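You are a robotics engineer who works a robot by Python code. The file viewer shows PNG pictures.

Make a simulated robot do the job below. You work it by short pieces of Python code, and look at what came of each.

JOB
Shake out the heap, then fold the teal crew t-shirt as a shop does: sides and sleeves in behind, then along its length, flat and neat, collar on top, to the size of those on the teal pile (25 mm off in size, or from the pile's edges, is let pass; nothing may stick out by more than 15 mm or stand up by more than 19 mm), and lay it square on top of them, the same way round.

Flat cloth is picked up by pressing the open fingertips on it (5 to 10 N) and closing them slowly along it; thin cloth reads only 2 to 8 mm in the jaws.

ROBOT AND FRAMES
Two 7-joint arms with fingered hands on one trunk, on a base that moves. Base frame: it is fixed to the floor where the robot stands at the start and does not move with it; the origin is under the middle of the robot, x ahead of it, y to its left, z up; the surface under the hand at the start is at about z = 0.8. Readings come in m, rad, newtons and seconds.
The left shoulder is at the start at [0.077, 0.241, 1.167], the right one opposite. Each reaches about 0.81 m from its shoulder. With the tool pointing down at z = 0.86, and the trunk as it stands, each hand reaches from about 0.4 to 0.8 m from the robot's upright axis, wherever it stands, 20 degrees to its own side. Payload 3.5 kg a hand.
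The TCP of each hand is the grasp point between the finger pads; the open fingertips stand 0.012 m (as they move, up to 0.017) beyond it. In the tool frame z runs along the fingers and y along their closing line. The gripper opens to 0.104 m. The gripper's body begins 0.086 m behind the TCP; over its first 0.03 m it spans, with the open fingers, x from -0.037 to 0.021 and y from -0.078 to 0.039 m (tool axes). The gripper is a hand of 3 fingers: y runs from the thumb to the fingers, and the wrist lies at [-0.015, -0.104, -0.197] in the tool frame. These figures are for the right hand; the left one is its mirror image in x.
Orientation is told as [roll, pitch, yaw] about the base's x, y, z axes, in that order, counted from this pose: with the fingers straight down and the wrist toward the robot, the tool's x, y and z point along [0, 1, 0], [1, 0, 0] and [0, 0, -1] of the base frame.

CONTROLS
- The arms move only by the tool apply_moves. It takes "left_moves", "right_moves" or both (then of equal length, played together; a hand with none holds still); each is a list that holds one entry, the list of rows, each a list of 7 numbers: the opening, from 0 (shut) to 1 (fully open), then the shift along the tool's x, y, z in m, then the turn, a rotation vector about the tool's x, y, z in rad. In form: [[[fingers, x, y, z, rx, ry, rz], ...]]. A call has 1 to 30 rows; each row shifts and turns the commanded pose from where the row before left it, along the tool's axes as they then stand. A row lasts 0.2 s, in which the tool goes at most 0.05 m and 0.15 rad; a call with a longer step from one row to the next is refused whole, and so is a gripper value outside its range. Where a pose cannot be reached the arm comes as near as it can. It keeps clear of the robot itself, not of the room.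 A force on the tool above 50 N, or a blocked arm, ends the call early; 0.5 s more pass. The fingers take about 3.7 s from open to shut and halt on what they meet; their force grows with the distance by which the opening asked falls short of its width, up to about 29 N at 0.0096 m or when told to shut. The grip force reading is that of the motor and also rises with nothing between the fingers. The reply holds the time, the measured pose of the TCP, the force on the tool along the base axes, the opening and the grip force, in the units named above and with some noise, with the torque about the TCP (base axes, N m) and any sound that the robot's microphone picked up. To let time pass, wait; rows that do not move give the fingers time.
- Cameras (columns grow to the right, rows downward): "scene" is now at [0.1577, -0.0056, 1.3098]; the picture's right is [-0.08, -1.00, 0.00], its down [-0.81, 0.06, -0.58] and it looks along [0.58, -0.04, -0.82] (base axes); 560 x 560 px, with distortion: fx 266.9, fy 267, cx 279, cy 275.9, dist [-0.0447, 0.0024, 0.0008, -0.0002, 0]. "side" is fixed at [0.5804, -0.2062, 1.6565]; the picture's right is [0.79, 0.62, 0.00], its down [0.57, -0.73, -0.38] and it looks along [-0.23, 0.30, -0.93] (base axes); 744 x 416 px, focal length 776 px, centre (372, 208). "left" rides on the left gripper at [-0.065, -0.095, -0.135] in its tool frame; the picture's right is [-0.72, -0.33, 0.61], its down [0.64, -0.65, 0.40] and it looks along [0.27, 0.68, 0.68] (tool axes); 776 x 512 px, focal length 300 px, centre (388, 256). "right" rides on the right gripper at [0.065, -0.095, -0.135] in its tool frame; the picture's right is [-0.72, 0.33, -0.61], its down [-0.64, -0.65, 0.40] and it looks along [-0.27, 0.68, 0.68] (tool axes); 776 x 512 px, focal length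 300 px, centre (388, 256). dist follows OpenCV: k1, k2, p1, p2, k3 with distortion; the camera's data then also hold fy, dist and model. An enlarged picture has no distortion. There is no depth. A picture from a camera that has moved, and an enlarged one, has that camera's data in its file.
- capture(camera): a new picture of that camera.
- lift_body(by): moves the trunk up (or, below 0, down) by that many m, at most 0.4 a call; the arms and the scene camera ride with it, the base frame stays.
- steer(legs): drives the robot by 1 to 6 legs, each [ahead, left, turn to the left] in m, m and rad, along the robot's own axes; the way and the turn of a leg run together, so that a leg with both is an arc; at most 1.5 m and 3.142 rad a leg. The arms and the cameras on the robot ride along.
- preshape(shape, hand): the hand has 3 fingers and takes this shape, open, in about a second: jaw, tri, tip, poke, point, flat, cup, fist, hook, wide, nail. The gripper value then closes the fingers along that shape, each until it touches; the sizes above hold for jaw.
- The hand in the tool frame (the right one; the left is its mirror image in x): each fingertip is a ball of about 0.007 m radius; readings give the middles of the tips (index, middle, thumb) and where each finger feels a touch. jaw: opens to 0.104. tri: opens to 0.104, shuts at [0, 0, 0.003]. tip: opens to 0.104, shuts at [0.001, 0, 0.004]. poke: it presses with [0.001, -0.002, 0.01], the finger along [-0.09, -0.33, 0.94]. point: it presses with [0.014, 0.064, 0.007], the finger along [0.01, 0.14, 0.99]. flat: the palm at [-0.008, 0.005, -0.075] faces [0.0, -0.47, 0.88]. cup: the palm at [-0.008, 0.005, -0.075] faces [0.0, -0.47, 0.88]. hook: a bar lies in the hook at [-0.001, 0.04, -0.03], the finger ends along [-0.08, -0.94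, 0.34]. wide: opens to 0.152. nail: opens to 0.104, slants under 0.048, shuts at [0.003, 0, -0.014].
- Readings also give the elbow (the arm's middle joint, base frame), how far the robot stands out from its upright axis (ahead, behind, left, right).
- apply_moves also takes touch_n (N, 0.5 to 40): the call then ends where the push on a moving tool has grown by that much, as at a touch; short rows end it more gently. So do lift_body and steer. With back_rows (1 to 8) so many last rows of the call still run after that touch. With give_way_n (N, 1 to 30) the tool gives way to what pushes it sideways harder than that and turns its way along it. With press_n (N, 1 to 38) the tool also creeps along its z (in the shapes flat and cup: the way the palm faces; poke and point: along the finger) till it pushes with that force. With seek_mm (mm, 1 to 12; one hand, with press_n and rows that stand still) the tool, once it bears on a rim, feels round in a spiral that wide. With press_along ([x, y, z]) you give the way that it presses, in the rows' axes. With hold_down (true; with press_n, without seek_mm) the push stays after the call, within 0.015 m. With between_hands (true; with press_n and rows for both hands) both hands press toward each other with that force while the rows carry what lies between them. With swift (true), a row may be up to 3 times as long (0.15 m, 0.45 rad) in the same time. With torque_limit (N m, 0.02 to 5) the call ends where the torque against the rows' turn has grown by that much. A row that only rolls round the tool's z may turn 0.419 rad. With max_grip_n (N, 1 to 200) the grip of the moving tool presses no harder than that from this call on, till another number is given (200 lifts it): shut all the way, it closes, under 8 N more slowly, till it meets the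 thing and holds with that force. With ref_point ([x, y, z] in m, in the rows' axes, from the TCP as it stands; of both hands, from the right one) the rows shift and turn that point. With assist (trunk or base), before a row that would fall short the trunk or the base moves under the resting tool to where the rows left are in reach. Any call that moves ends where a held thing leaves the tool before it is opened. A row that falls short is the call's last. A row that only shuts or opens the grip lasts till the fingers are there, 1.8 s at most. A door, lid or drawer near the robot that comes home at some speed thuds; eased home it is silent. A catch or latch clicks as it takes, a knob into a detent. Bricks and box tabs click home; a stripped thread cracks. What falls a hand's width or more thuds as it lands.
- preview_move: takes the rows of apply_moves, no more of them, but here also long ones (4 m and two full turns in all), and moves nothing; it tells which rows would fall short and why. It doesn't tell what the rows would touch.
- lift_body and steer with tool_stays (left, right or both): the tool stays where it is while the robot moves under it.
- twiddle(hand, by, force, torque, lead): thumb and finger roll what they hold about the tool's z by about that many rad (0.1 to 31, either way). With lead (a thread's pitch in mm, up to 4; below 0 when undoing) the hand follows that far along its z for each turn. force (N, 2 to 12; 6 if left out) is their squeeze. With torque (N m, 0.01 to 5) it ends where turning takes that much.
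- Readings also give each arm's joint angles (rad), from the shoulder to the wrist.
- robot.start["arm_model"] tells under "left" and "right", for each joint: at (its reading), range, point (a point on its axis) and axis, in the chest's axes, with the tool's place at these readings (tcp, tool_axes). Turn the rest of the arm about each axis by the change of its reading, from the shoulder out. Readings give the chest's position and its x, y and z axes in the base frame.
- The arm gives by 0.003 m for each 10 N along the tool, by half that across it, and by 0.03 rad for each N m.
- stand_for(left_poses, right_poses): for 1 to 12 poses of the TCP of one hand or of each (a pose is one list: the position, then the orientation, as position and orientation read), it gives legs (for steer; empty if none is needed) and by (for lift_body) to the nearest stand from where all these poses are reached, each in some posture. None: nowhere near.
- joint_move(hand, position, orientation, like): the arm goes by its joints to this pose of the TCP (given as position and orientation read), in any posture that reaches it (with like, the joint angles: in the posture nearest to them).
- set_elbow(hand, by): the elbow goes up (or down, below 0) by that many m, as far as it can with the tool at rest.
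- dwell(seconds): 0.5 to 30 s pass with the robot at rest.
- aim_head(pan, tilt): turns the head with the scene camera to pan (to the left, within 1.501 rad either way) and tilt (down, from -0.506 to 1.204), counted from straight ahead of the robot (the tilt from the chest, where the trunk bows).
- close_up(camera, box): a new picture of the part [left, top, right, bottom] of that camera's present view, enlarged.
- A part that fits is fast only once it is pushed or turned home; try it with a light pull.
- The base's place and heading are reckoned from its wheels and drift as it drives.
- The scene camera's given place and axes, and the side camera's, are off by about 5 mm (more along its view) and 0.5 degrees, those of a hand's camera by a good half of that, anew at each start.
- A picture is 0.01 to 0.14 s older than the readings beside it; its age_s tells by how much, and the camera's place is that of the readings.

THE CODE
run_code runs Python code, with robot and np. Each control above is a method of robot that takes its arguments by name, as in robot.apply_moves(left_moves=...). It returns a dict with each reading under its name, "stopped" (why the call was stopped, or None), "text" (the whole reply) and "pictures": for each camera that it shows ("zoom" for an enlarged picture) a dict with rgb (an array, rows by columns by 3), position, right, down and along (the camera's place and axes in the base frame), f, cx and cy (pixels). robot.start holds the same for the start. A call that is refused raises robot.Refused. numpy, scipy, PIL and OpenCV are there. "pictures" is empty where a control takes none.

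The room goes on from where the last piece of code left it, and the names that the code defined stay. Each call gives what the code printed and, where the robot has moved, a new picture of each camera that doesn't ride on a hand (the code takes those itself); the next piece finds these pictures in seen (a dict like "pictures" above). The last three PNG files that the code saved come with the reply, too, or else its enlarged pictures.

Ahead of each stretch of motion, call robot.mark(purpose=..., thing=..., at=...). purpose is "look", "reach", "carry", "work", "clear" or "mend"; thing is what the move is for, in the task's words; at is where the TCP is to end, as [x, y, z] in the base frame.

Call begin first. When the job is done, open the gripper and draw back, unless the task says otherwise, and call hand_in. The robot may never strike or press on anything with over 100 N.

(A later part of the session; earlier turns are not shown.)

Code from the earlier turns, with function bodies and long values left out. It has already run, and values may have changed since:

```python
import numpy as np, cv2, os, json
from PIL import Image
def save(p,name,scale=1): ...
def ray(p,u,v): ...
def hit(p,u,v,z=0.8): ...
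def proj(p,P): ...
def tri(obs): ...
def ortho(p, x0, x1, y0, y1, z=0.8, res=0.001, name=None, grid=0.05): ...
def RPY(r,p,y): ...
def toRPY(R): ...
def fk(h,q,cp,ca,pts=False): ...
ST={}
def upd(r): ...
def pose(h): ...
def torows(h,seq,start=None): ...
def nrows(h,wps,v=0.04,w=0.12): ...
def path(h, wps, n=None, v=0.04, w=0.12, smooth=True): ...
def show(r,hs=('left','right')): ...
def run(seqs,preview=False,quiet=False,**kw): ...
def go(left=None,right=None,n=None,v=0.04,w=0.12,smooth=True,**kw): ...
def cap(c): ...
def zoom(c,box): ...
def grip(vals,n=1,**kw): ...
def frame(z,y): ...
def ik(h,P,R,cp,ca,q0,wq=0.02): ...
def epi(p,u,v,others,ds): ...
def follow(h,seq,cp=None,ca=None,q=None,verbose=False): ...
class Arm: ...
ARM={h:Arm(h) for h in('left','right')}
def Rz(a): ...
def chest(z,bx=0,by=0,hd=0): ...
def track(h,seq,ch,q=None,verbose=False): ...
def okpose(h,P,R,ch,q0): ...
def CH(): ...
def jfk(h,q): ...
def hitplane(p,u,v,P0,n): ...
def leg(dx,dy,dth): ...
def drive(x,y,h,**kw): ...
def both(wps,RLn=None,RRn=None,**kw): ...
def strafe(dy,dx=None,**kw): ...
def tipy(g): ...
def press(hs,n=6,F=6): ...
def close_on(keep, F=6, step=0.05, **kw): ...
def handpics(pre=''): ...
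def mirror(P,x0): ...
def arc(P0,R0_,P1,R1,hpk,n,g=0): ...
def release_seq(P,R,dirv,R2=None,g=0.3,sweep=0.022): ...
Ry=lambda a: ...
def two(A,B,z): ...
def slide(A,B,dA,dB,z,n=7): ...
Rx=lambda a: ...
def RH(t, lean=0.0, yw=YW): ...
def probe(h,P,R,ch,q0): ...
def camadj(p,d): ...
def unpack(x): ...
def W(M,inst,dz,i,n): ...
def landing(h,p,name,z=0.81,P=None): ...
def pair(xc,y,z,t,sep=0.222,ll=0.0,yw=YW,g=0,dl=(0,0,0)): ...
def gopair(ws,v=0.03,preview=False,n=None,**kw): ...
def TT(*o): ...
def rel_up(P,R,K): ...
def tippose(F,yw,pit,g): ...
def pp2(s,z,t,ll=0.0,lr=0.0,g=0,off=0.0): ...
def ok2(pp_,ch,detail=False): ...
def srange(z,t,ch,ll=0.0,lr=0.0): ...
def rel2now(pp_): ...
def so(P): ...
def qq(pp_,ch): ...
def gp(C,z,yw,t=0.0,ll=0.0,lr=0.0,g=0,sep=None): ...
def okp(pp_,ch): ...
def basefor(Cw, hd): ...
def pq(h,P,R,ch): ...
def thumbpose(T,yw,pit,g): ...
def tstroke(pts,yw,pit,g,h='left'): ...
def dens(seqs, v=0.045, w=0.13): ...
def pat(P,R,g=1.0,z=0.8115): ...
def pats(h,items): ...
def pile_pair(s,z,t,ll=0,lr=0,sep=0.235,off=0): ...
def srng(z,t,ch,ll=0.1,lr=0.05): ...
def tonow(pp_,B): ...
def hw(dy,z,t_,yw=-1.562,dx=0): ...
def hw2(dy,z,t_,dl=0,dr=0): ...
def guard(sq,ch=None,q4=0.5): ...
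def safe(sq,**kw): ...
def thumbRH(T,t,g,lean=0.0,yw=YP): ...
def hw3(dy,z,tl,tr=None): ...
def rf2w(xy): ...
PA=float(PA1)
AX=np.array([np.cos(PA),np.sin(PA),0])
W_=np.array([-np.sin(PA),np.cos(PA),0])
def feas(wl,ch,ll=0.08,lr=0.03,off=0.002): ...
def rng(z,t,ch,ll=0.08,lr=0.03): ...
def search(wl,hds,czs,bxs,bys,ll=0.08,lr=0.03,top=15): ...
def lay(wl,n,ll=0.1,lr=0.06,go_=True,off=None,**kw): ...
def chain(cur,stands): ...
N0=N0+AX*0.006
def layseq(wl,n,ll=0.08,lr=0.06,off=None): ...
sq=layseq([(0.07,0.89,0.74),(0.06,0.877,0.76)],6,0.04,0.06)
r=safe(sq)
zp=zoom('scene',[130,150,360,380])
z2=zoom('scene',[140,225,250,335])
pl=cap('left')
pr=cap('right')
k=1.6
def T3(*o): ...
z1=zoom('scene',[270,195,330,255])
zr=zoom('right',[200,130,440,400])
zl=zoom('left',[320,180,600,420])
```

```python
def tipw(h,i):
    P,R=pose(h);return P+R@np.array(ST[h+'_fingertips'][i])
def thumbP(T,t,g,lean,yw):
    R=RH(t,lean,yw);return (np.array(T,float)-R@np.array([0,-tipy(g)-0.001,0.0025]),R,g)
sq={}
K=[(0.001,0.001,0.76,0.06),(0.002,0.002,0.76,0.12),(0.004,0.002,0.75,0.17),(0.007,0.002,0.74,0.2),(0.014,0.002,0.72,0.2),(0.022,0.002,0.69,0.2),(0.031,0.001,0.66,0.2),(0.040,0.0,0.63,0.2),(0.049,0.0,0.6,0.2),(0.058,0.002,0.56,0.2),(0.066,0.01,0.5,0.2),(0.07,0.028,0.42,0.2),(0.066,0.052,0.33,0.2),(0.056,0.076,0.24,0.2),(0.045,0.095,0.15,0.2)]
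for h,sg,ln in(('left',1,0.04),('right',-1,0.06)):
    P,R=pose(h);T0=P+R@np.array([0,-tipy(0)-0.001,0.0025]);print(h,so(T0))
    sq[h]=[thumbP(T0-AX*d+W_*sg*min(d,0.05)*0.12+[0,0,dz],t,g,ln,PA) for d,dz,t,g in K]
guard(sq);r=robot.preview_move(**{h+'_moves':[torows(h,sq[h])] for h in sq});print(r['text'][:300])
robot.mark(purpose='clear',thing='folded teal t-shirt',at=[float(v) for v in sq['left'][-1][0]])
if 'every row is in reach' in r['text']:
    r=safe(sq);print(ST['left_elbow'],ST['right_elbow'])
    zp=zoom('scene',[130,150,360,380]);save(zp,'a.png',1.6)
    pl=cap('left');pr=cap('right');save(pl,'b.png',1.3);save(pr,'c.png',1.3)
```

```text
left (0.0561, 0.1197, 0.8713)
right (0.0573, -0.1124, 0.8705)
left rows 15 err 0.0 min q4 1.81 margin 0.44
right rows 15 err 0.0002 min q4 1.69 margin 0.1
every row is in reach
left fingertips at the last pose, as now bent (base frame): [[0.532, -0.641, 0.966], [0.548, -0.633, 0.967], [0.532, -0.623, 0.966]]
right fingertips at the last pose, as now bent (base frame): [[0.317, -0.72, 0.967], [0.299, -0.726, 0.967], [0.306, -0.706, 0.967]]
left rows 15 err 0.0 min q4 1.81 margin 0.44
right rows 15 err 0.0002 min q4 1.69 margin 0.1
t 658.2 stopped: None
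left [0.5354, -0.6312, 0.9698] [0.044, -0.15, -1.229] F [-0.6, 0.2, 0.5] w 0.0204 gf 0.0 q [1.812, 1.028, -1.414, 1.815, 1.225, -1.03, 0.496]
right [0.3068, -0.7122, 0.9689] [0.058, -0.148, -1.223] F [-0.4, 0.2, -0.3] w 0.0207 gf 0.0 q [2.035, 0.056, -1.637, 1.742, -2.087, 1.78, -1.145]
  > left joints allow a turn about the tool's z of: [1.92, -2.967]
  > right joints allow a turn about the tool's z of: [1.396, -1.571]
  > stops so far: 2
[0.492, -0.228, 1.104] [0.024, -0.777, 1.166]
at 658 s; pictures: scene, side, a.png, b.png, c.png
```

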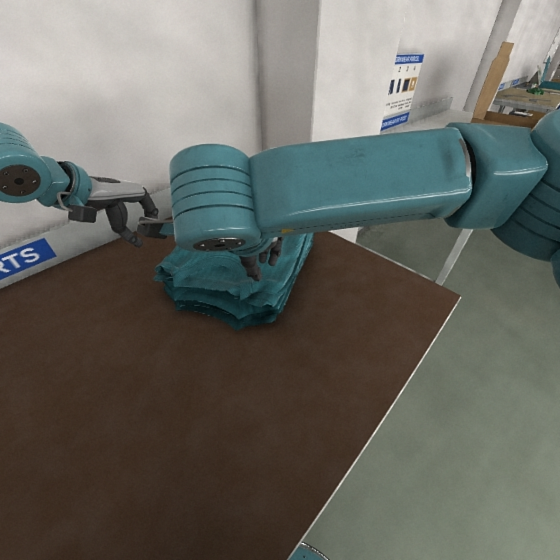

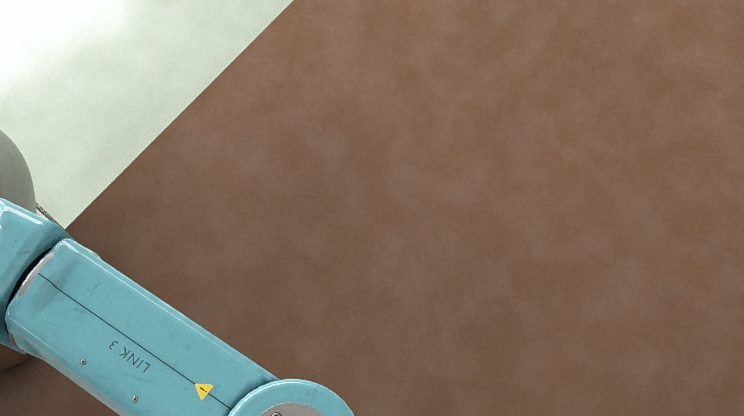

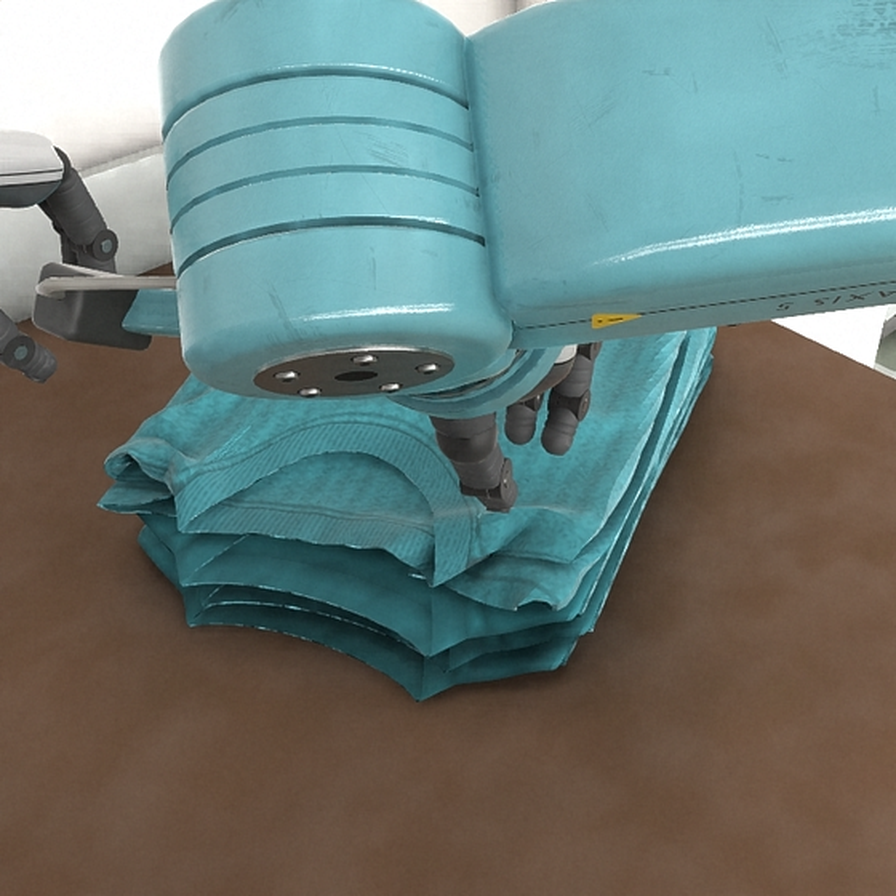

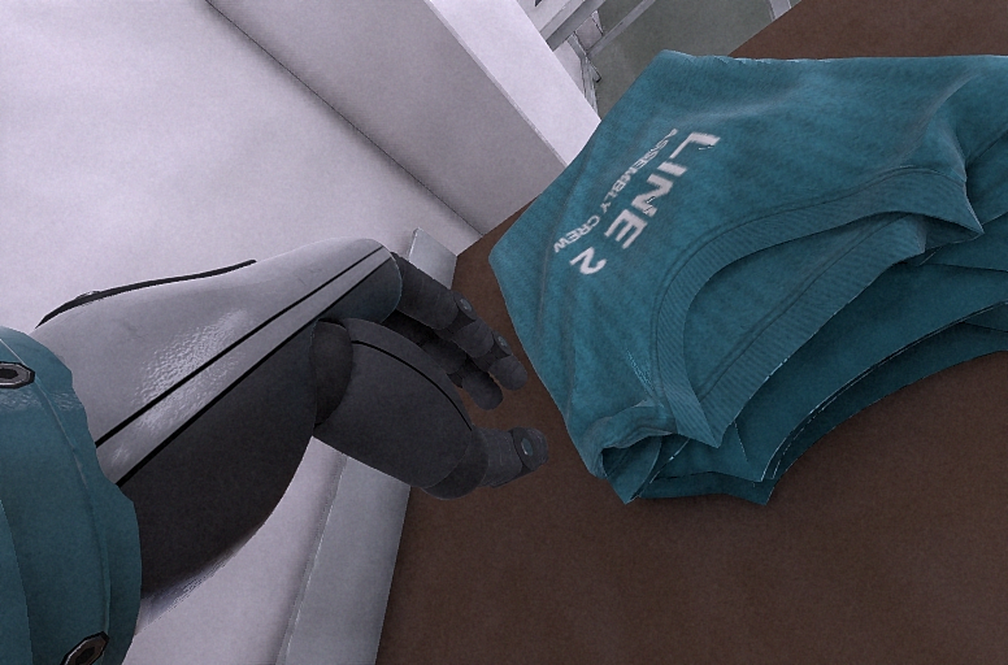

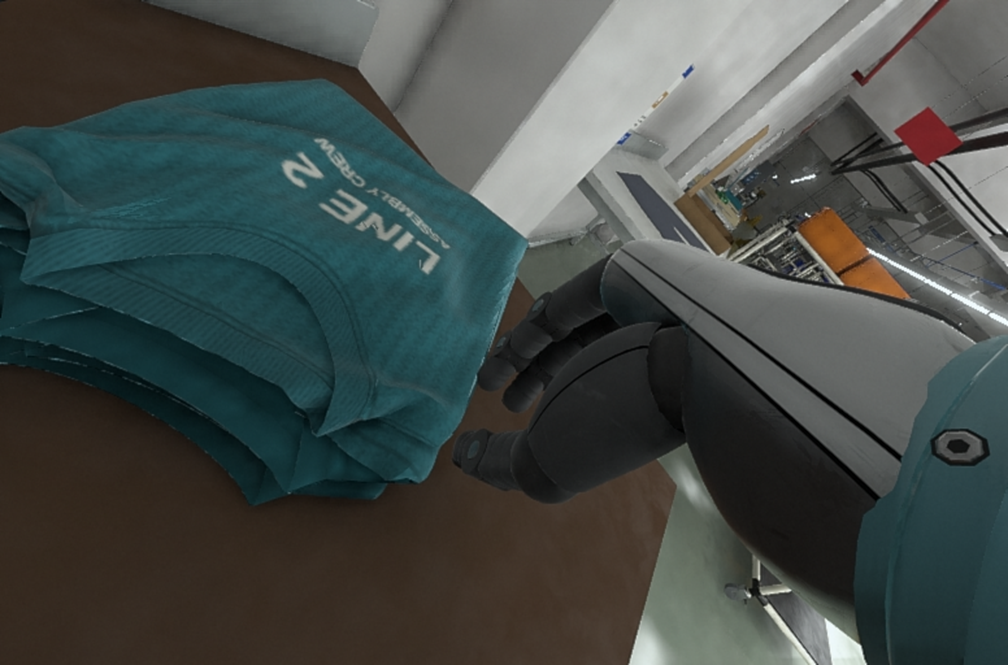

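```python
z2=zoom('scene',[145,225,305,345]);save(z2,'a.png',1.9)
zl=zoom('left',[370,20,776,400]);save(zl,'b.png',1.7)
zr=zoom('right',[0,40,420,400]);save(zr,'c.png',1.7)
print(z2['rgb'].shape,zl['rgb'].shape,zr['rgb'].shape)
```

```text
(560, 560, 3) (512, 776, 3) (512, 776, 3)
at 658 s; pictures: a.png, b.png, c.png
```

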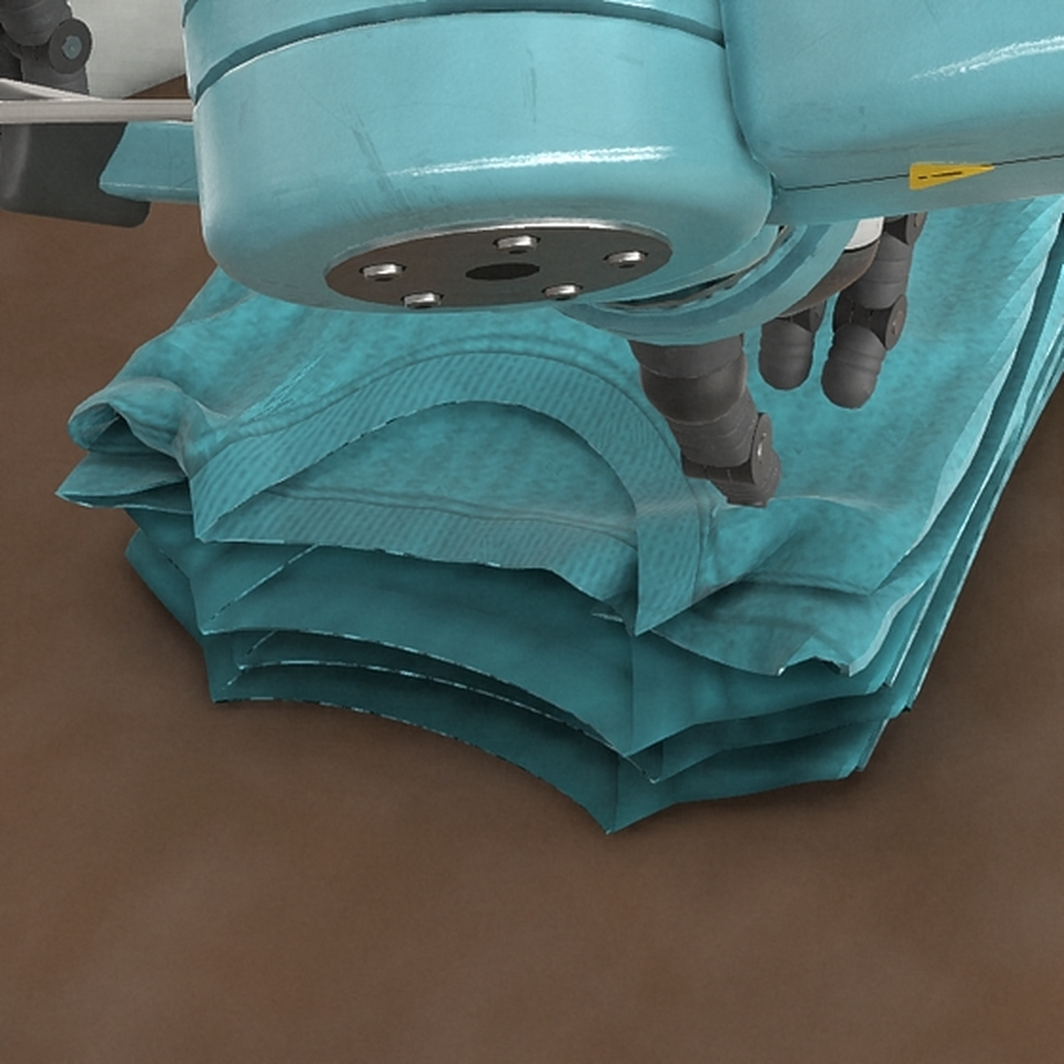

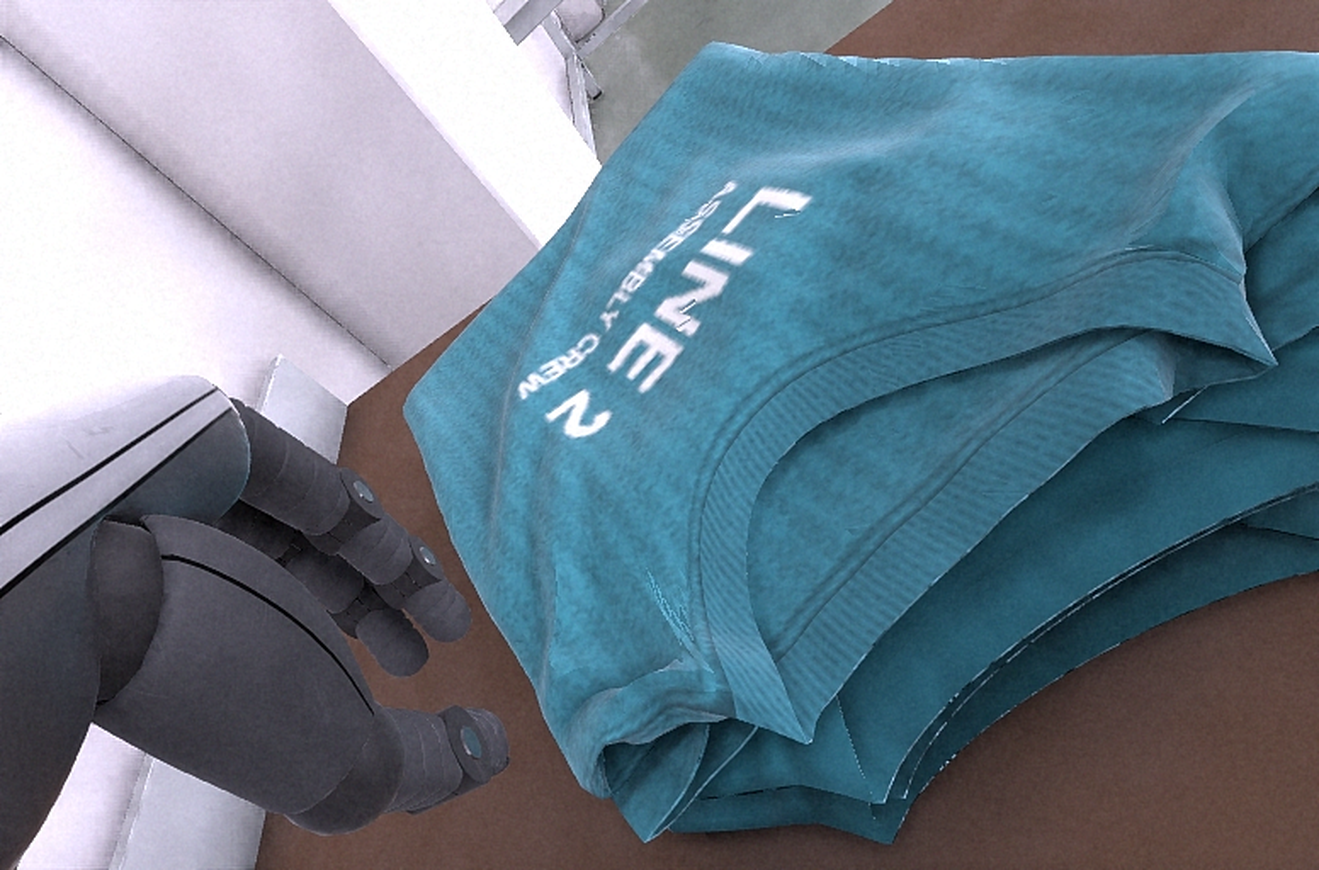

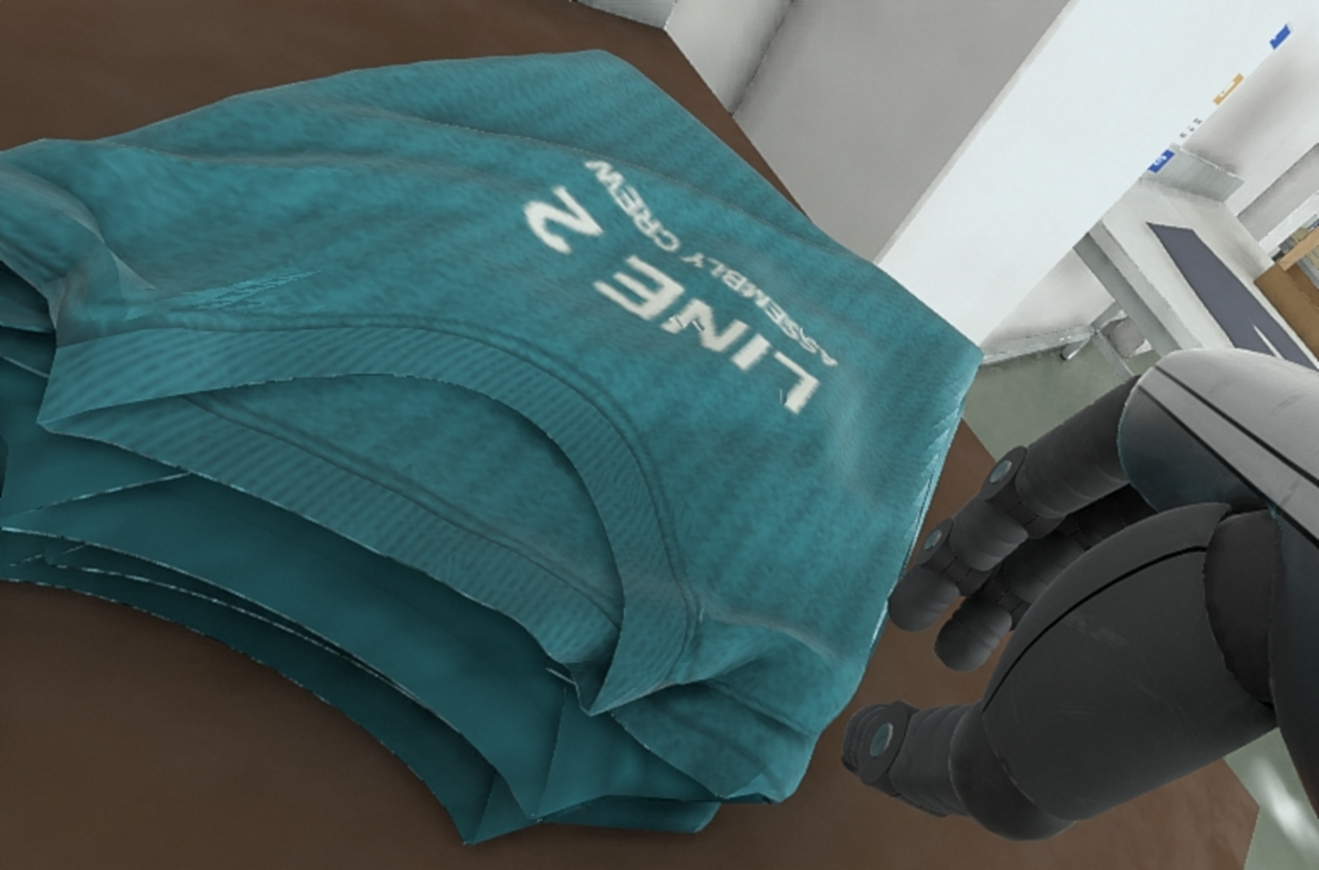

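```python
S,L_,R_=(z2,1.9),(zl,1.7),(zr,1.7)
def pt(n,s=None,l=None,r=None):
    o=[(*c,*p) for c,p in((S,s),(L_,l),(R_,r)) if p is not None]
    print(n.ljust(22),*T3(*o))
pt('neck tip L',(197,538),(810,742),(38,422))
pt('neck tip R',(636,636),(1277,365),(592,714))
pt('pile neck L',(202,632),(883,802),(0,528))
pt('pile neck R',(628,754),None,(535,820))
pt('bottom neck L',(213,702),(890,842),None)
pt('bottom neck R',(610,832),None,(468,843))
pt('hem corner L',(55,494),(646,841),None)
pt('shoulder L top',(105,402),(606,745),None)
pt('shoulder L outer',(70,430),(590,790),None)
pt('hem corner R',(850,674),None,(782,802))
pt('hem R 2',(778,674),None,(735,795))
pt('shoulder R',(872,592),None,(815,738))
pt('back neck kink',(550,570),(1172,395),(540,640))
pt('fold corner R',None,(714,43),(981,351))
pt('fold corner L',None,(403,405),(598,50))
pt('L top',None,(808,200),(797,412))
pt('2',None,(548,415),(565,187))
pt('W',None,(519,398),(586,161))
pt('A',None,(733,182),(836,365))
pt('N mark',None,(688,322),(682,320))
pt('collar/shoulder R',(712,512),(1130,249),(697,612))
pt('collar/shoulder L',(190,478),(735,715),(55,347))
```

```text
neck tip L             (0.0124, 0.0772, 0.87) [0.0009 0.0005 0.0006]
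neck tip R             (0.0276, -0.0673, 0.8671) [0.0005 0.0009 0.0006]
pile neck L            (-0.0009, 0.0742, 0.8411) [0.0007 0.0004 0.0004]
pile neck R            (0.0048, -0.0738, 0.8415) [0.0003 0.0003]
bottom neck L          (0.0016, 0.0844, 0.8001) [0.0001 0.0001]
bottom neck R          (0.004, -0.063, 0.7983) [0.0001 0.0001]
hem corner L           (0.0186, 0.1397, 0.8617) [0.0005 0.0005]
shoulder L top         (0.0396, 0.1273, 0.8877) [0.0007 0.0007]
shoulder L outer       (0.0388, 0.1465, 0.871) [0.0001 0.0001]
hem corner R           (0.0366, -0.1327, 0.8689) [0.0006 0.0006]
hem R 2                (0.026, -0.1156, 0.8744) [0.0015 0.0015]
shoulder R             (0.0576, -0.1306, 0.88) [0.0007 0.0007]
back neck kink         (0.0266, -0.0424, 0.8866) [0.0004 0.0013 0.0009]
fold corner R          (0.3243, -0.1136, 0.9034) [0.0019 0.0019]
fold corner L          (0.3111, 0.1424, 0.8928) [0.001 0.001]
L top                  (0.1732, -0.055, 0.8948) [0.0004 0.0004]
2                      (0.1929, 0.0755, 0.8934) [0.0007 0.0007]
W                      (0.2125, 0.0808, 0.8982) [0.0002 0.0002]
A                      (0.2271, -0.0542, 0.8918) [0.0005 0.0005]
N mark                 (0.1767, 0.0056, 0.8899) [0.0014 0.0014]
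collar/shoulder R      (0.0678, -0.0739, 0.8843) [0.0008 0.0006 0.0013]
collar/shoulder L      (0.027, 0.0887, 0.8781) [0.0013 0.0003 0.0013]
at 658 s; pictures: none, as the robot has not moved
```

```python
from scipy import ndimage as ndi
def grid_so(s0=-0.03,s1=0.40,o0=-0.18,o1=0.18,res=0.001):
    ss=np.arange(s1,s0,-res);oo=np.arange(o1,o0,-res);O,S_=np.meshgrid(oo,ss)
    return S_,O
def warp(p,S_,O,Z):
    P=N0+S_[...,None]*AX+O[...,None]*W_;P[...,2]=Z
    uv=proj(p,P).astype(np.float32);H,Wd=p['rgb'].shape[:2]
    ok=(uv[...,0]>1)&(uv[...,0]<Wd-2)&(uv[...,1]>1)&(uv[...,1]<H-2)
    return cv2.remap(p['rgb'],uv[...,0],uv[...,1],cv2.INTER_LINEAR),ok
def mosaic(ps_,S_,O,Z):
    out=np.zeros(S_.shape+(3,),np.uint8);okk=np.zeros(S_.shape,bool)
    for p in ps_:
        im,ok=warp(p,S_,O,Z);out[ok]=im[ok];okk|=ok
    return out,okk
def sweep(A,B,zs,sig=7,**kw):
    S_,O=grid_so(**kw);sc=[]
    def hp(im):
        g=np.log(im.astype(np.float32).mean(-1)+8);return cv2.GaussianBlur(g,(0,0),0.9)-cv2.GaussianBlur(g,(0,0),4)
    for z in zs:
        a,oa=mosaic(A,S_,O,z);b,ob=mosaic(B,S_,O,z);a=np.clip(hp(a),-0.06,0.06);b=np.clip(hp(b),-0.06,0.06)
        f=lambda x:cv2.GaussianBlur(x,(0,0),sig)
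        n=f(a*b)/np.sqrt(f(a*a)*f(b*b)+1e-12);n[~(oa&ob)]=-1;sc.append(n)
    sc=np.array(sc);sc=ndi.gaussian_filter1d(sc,1.0,axis=0);i=sc.argmax(0)
    return S_,O,np.array(zs)[i],sc.max(0)
def showmap(S_,O,Z,Q,name,z0=0.86,z1=0.91,q=0.3,k=2,bg=None):
    v=np.clip((Z-z0)/(z1-z0),0,1);im=cv2.applyColorMap((v*255).astype(np.uint8),cv2.COLORMAP_TURBO)[...,::-1].copy();im[Q<q]=40
    if bg is not None: im=np.hstack([im,bg])
    im=cv2.resize(im,None,fx=k,fy=k,interpolation=cv2.INTER_NEAREST if bg is None else cv2.INTER_LINEAR)
    for r in range(10,Z.shape[0],25):
        for c in range(15,Z.shape[1],25):
            if Q[r,c]>=q: cv2.putText(im,'%d'%round((Z[r,c]-0.8)*1000),(c*k-10,r*k+4),cv2.FONT_HERSHEY_SIMPLEX,0.42,(0,0,0),1,cv2.LINE_AA)
    for s_ in np.arange(0,0.4,0.05):
        r=int(np.argmin(abs(S_[:,0]-s_)));cv2.putText(im,'%.2f'%s_,(0,r*k),cv2.FONT_HERSHEY_SIMPLEX,0.4,(255,255,255),1,cv2.LINE_AA)
    for o in np.arange(-0.15,0.16,0.05):
        c=int(np.argmin(abs(O[0]-o)));cv2.putText(im,'%.2f'%o,(c*k-15,12),cv2.FONT_HERSHEY_SIMPLEX,0.4,(255,255,255),1,cv2.LINE_AA)
    Image.fromarray(im).save(name)
zl2=zoom('left',[370,20,620,250]);zr2=zoom('right',[150,40,420,250])
A_=[pl,zl,zl2];B_=[pr,zr,zr2]
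S_,O,Z,Q=sweep(A_,B_,np.arange(0.84,0.925,0.001))
Zs=ndi.median_filter(np.where(Q>0.3,Z,0.885),15);bg,_=mosaic(B_,S_,O,ndi.gaussian_filter(Zs,6))
showmap(S_,O,Z,Q,'a.png',bg=bg)
```

```text
at 658 s; pictures: a.png
```

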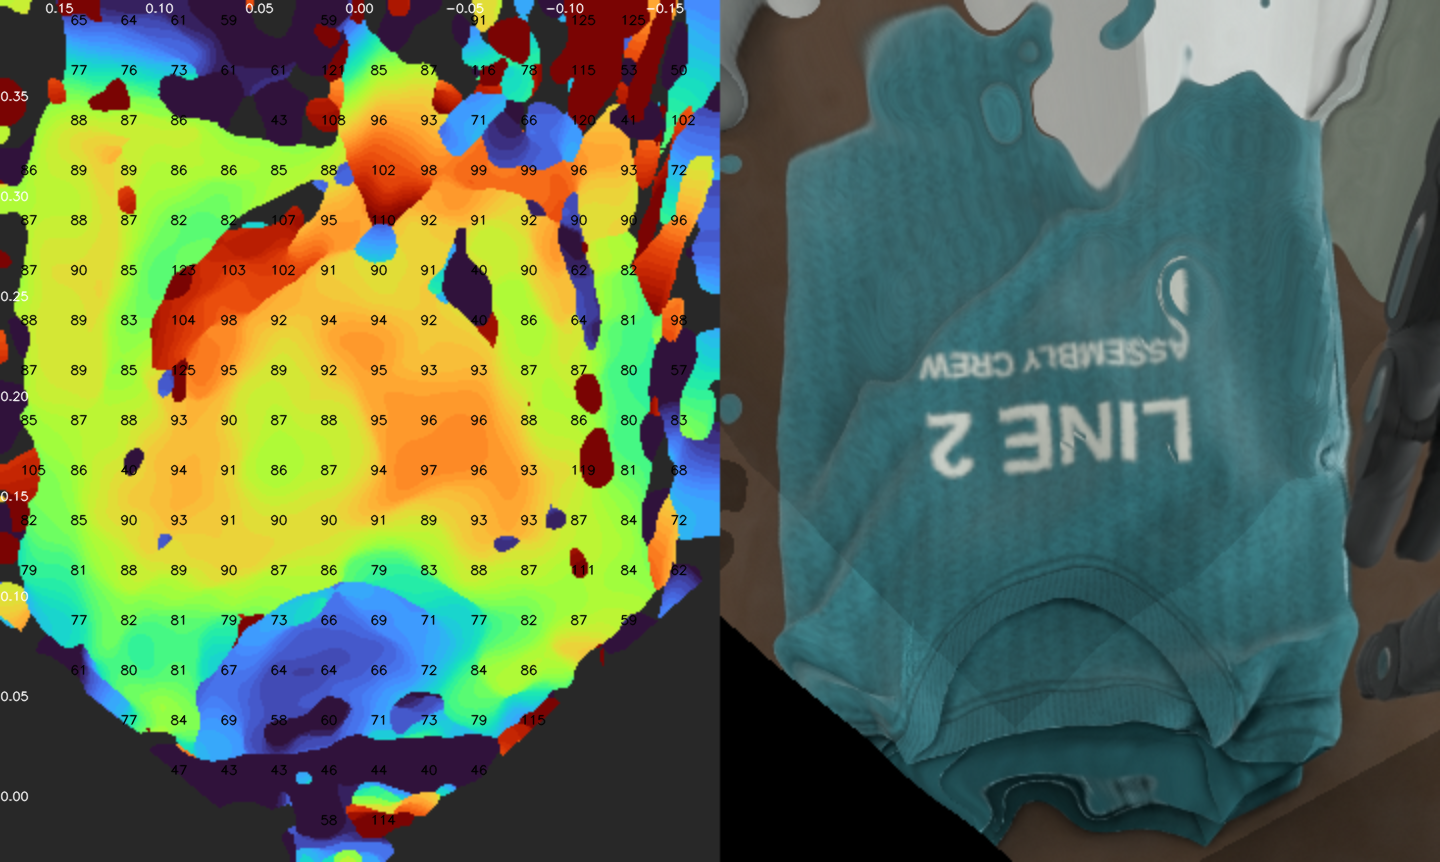

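```python
za=zoom('scene',[148,255,198,305]);zb=zoom('scene',[228,275,292,335]);save(np.hstack([za['rgb'],zb['rgb']]),'a.png',1.2)
zc=zoom('left',[430,270,600,400]);save(zc,'b.png',1.4)
zd=zoom('right',[210,250,380,390]);save(zd,'c.png',1.4)
```

```text
at 658 s; pictures: a.png, b.png, c.png
```

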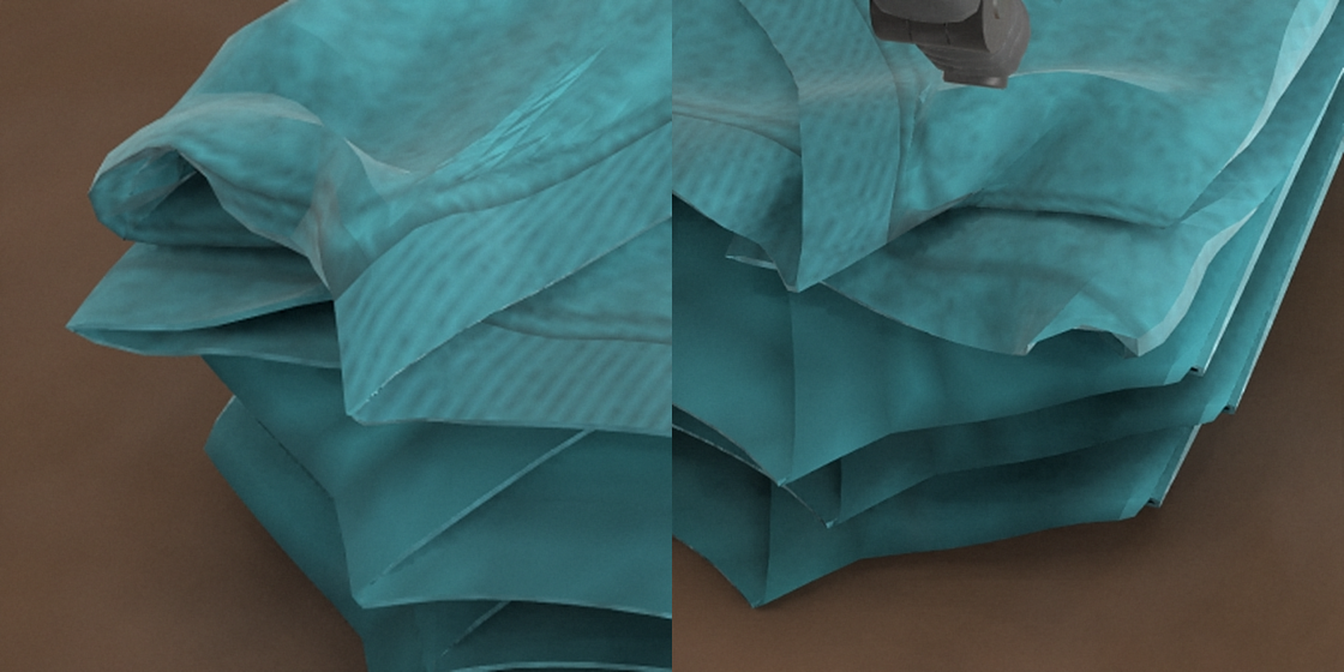

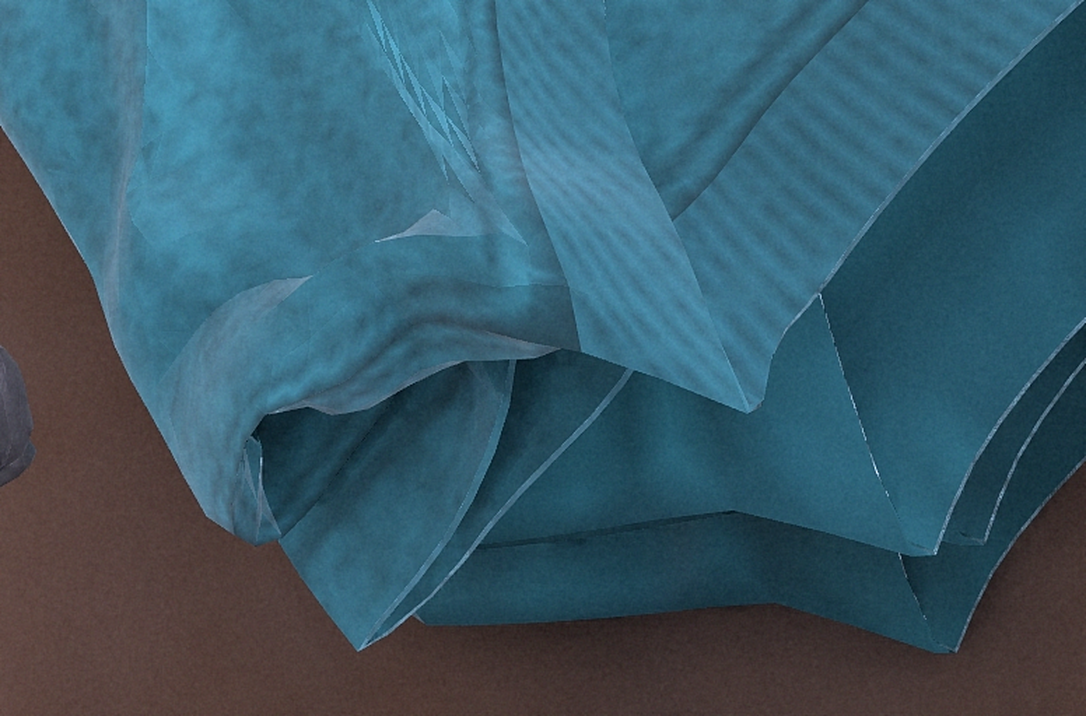

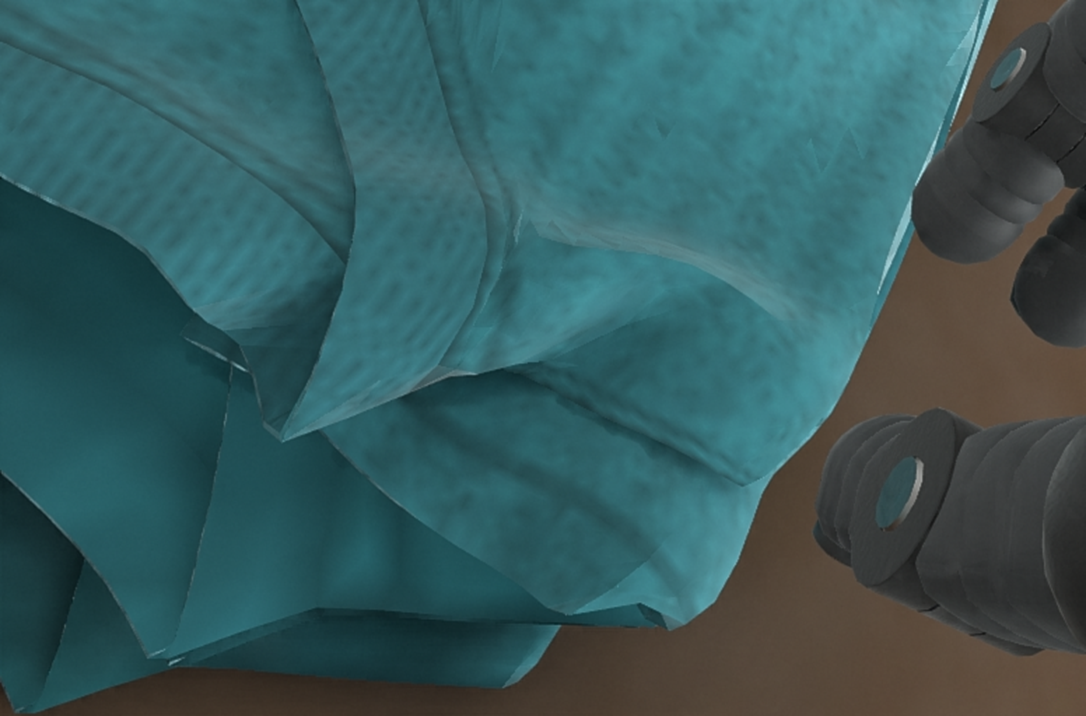

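```python
def SO(s_,o,z): return N0+AX*s_+W_*o+np.array([0,0,z])
def fingerP(h,T,t,g,lean=0.0,yw=None):
    yw=PA if yw is None else yw;R=RH(t,lean,yw)
    return (np.array(T,float)-R@np.array([0.0025 if h=='left' else -0.0025,tipy(g),0.0035]),R,g)
def tips(h): return [so(tipw(h,i)) for i in range(3)]
def elbows(sq):
    for h in sq:
        c,C=CH();q=np.array(ST[h+'_joint angles']);mz=9
        for P,R,g in sq[h]:
            q,e,ps_=ARM[h].ik(C.T@(P-c),C.T@R,q);mz=min(mz,(c+C@ps_[3])[2])
        print(h,'lowest elbow',round(mz,3))
def pv(sq):
    sq=dens(sq);ok=guard(sq);elbows(sq);r=robot.preview_move(**{h+'_moves':[torows(h,sq[h])[:30]] for h in sq});print(r['text'].split('\n')[0][:400]);return ok and 'every row is in reach' in r['text']
CT={'left':(0.060,0.110),'right':(0.071,-0.104)}
sq={h:path(h,[fingerP(h,SO(*CT[h],0.925),-0.25,0.55),fingerP(h,SO(*CT[h],0.902),-0.3,0.55)],9,0.02,0.1) for h in CT}
if pv(sq):
    robot.mark(purpose='reach',thing='shoulders of the teal t-shirt',at=[float(v) for v in sq['left'][-1][0]])
    r=safe(sq);print(tips('left'),tips('right'))
    pl=cap('left');pr=cap('right');save(pl,'b.png',1.3);save(pr,'c.png',1.3)
```

```text
left rows 9 err 0.0001 min q4 1.43 margin 0.66
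right rows 9 err 0.0002 min q4 1.35 margin 0.34
left lowest elbow 1.105
right lowest elbow 1.167
every row is in reach
left rows 9 err 0.0001 min q4 1.43 margin 0.66
right rows 9 err 0.0002 min q4 1.35 margin 0.34
t 661.0 stopped: None
left [0.517, -0.6347, 0.916] [0.002, 0.302, -1.236] F [-0.3, 0.0, 1.0] w 0.0559 gf 0.0 q [1.817, 0.74, -1.47, 1.433, 1.457, -1.358, 0.326]
right [0.324, -0.7145, 0.9167] [-0.002, 0.293, -1.238] F [-0.5, 0.4, -0.6] w 0.0551 gf 0.0 q [1.885, 0.028, -1.555, 1.351, -1.841, 1.651, -1.466]
  > left joints allow a turn about the tool's z of: [1.047, -2.094]
  > right joints allow a turn about the tool's z of: [0.873, -1.222]
  > stops so far: 2
[(0.0592, 0.1007, 0.9018), (0.0598, 0.1174, 0.9007), (-0.0099, 0.1067, 0.9242)] [(0.0707, -0.0958, 0.9032), (0.0716, -0.1129, 0.9027), (0.002, -0.1017, 0.9235)]
at 661 s; pictures: scene, side, b.png, c.png
```

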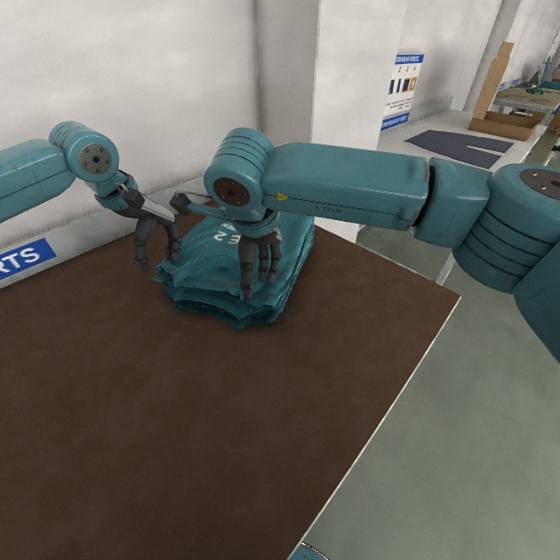

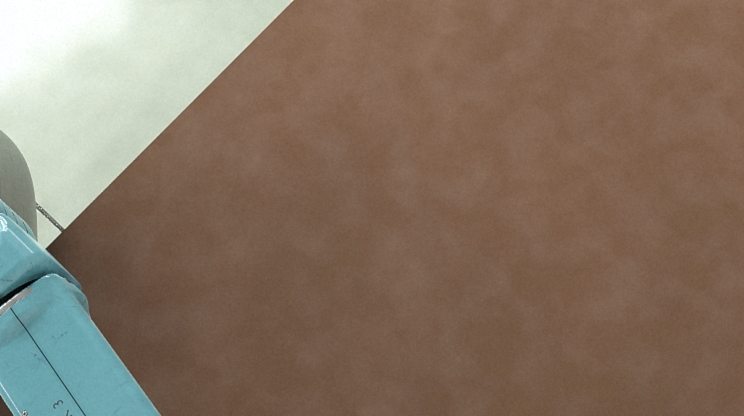

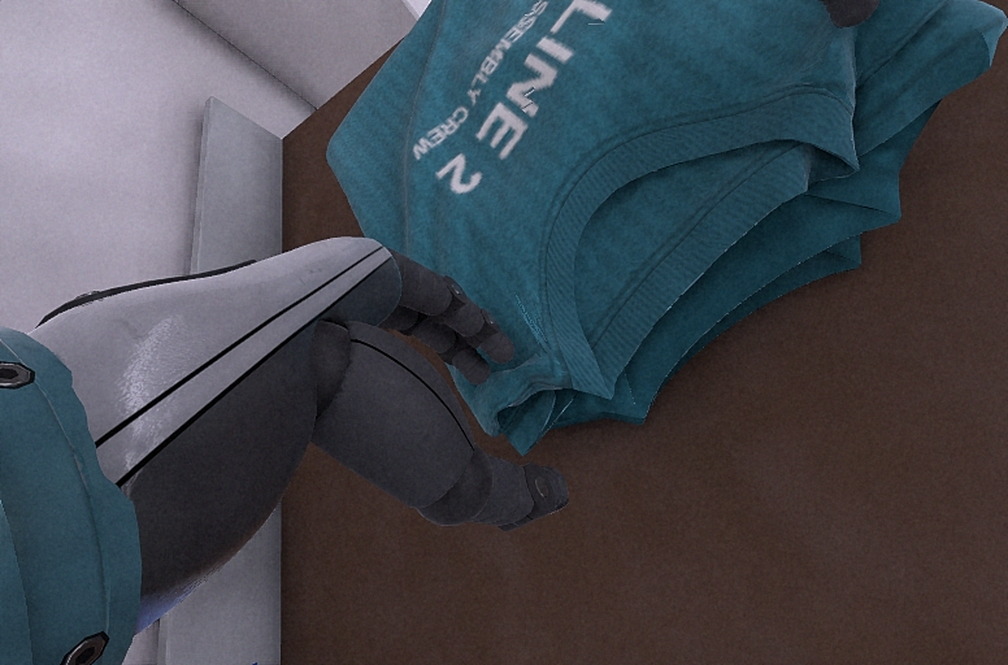

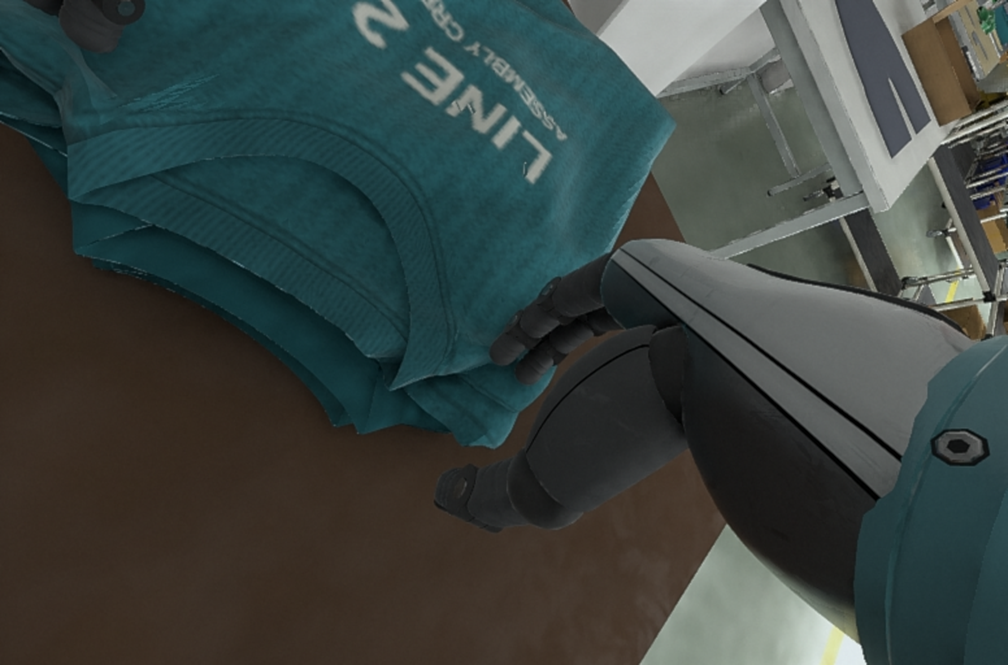

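```python
sq={h:[fingerP(h,SO(CT[h][0]-d,CT[h][1],z),-0.3,0.55) for d,z in((0,0.896),(0.001,0.890),(0.002,0.885),(0.003,0.881),(0.004,0.877),(0.004,0.874),(0.004,0.871),(0.004,0.868))] for h in CT}
robot.mark(purpose='work',thing='smooth the shoulders of the teal t-shirt',at=[float(v) for v in sq['left'][-1][0]])
r=run(sq,touch_n=3);print(tips('left'),tips('right'))
zl=zoom('left',[330,130,700,400]);zr=zoom('right',[150,170,500,400]);save(zl,'b.png',1.3);save(zr,'c.png',1.3)
z2=zoom('scene',[145,225,305,345]);save(z2,'a.png',1.9)
```

```text
t 663.1 stopped: stopped in row 8 (right hand): the force on the tool changed by as much as was asked; the commanded pose now lies on the row's line, as far along as the tool got
left [0.5156, -0.6308, 0.8899] [-0.007, 0.297, -1.229] F [-0.6, 0.2, 0.8] w 0.057 gf 0.0 q [1.763, 0.763, -1.473, 1.464, 1.426, -1.309, 0.349]
right [0.3223, -0.7105, 0.8906] [0.002, 0.304, -1.227] F [-0.6, -0.4, 1.4] w 0.057 gf 0.0 q [1.84, 0.037, -1.581, 1.375, -1.868, 1.611, -1.447]
  > left joints allow a turn about the tool's z of: [1.222, -2.094]
  > right joints allow a turn about the tool's z of: [0.873, -1.222]
  > stops so far: 2
  > stopped in row 8 (right hand): the force on the tool changed by as much as was asked; the commanded pose now lies on the row's line, as far along as the tool got
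[(0.0559, 0.101, 0.8756), (0.0556, 0.1184, 0.8761), (-0.0141, 0.1064, 0.8979)] [(0.066, -0.097, 0.8754), (0.0672, -0.1128, 0.8762), (-0.0023, -0.1024, 0.8978)]
at 663 s; pictures: scene, side, b.png, c.png, a.png
```

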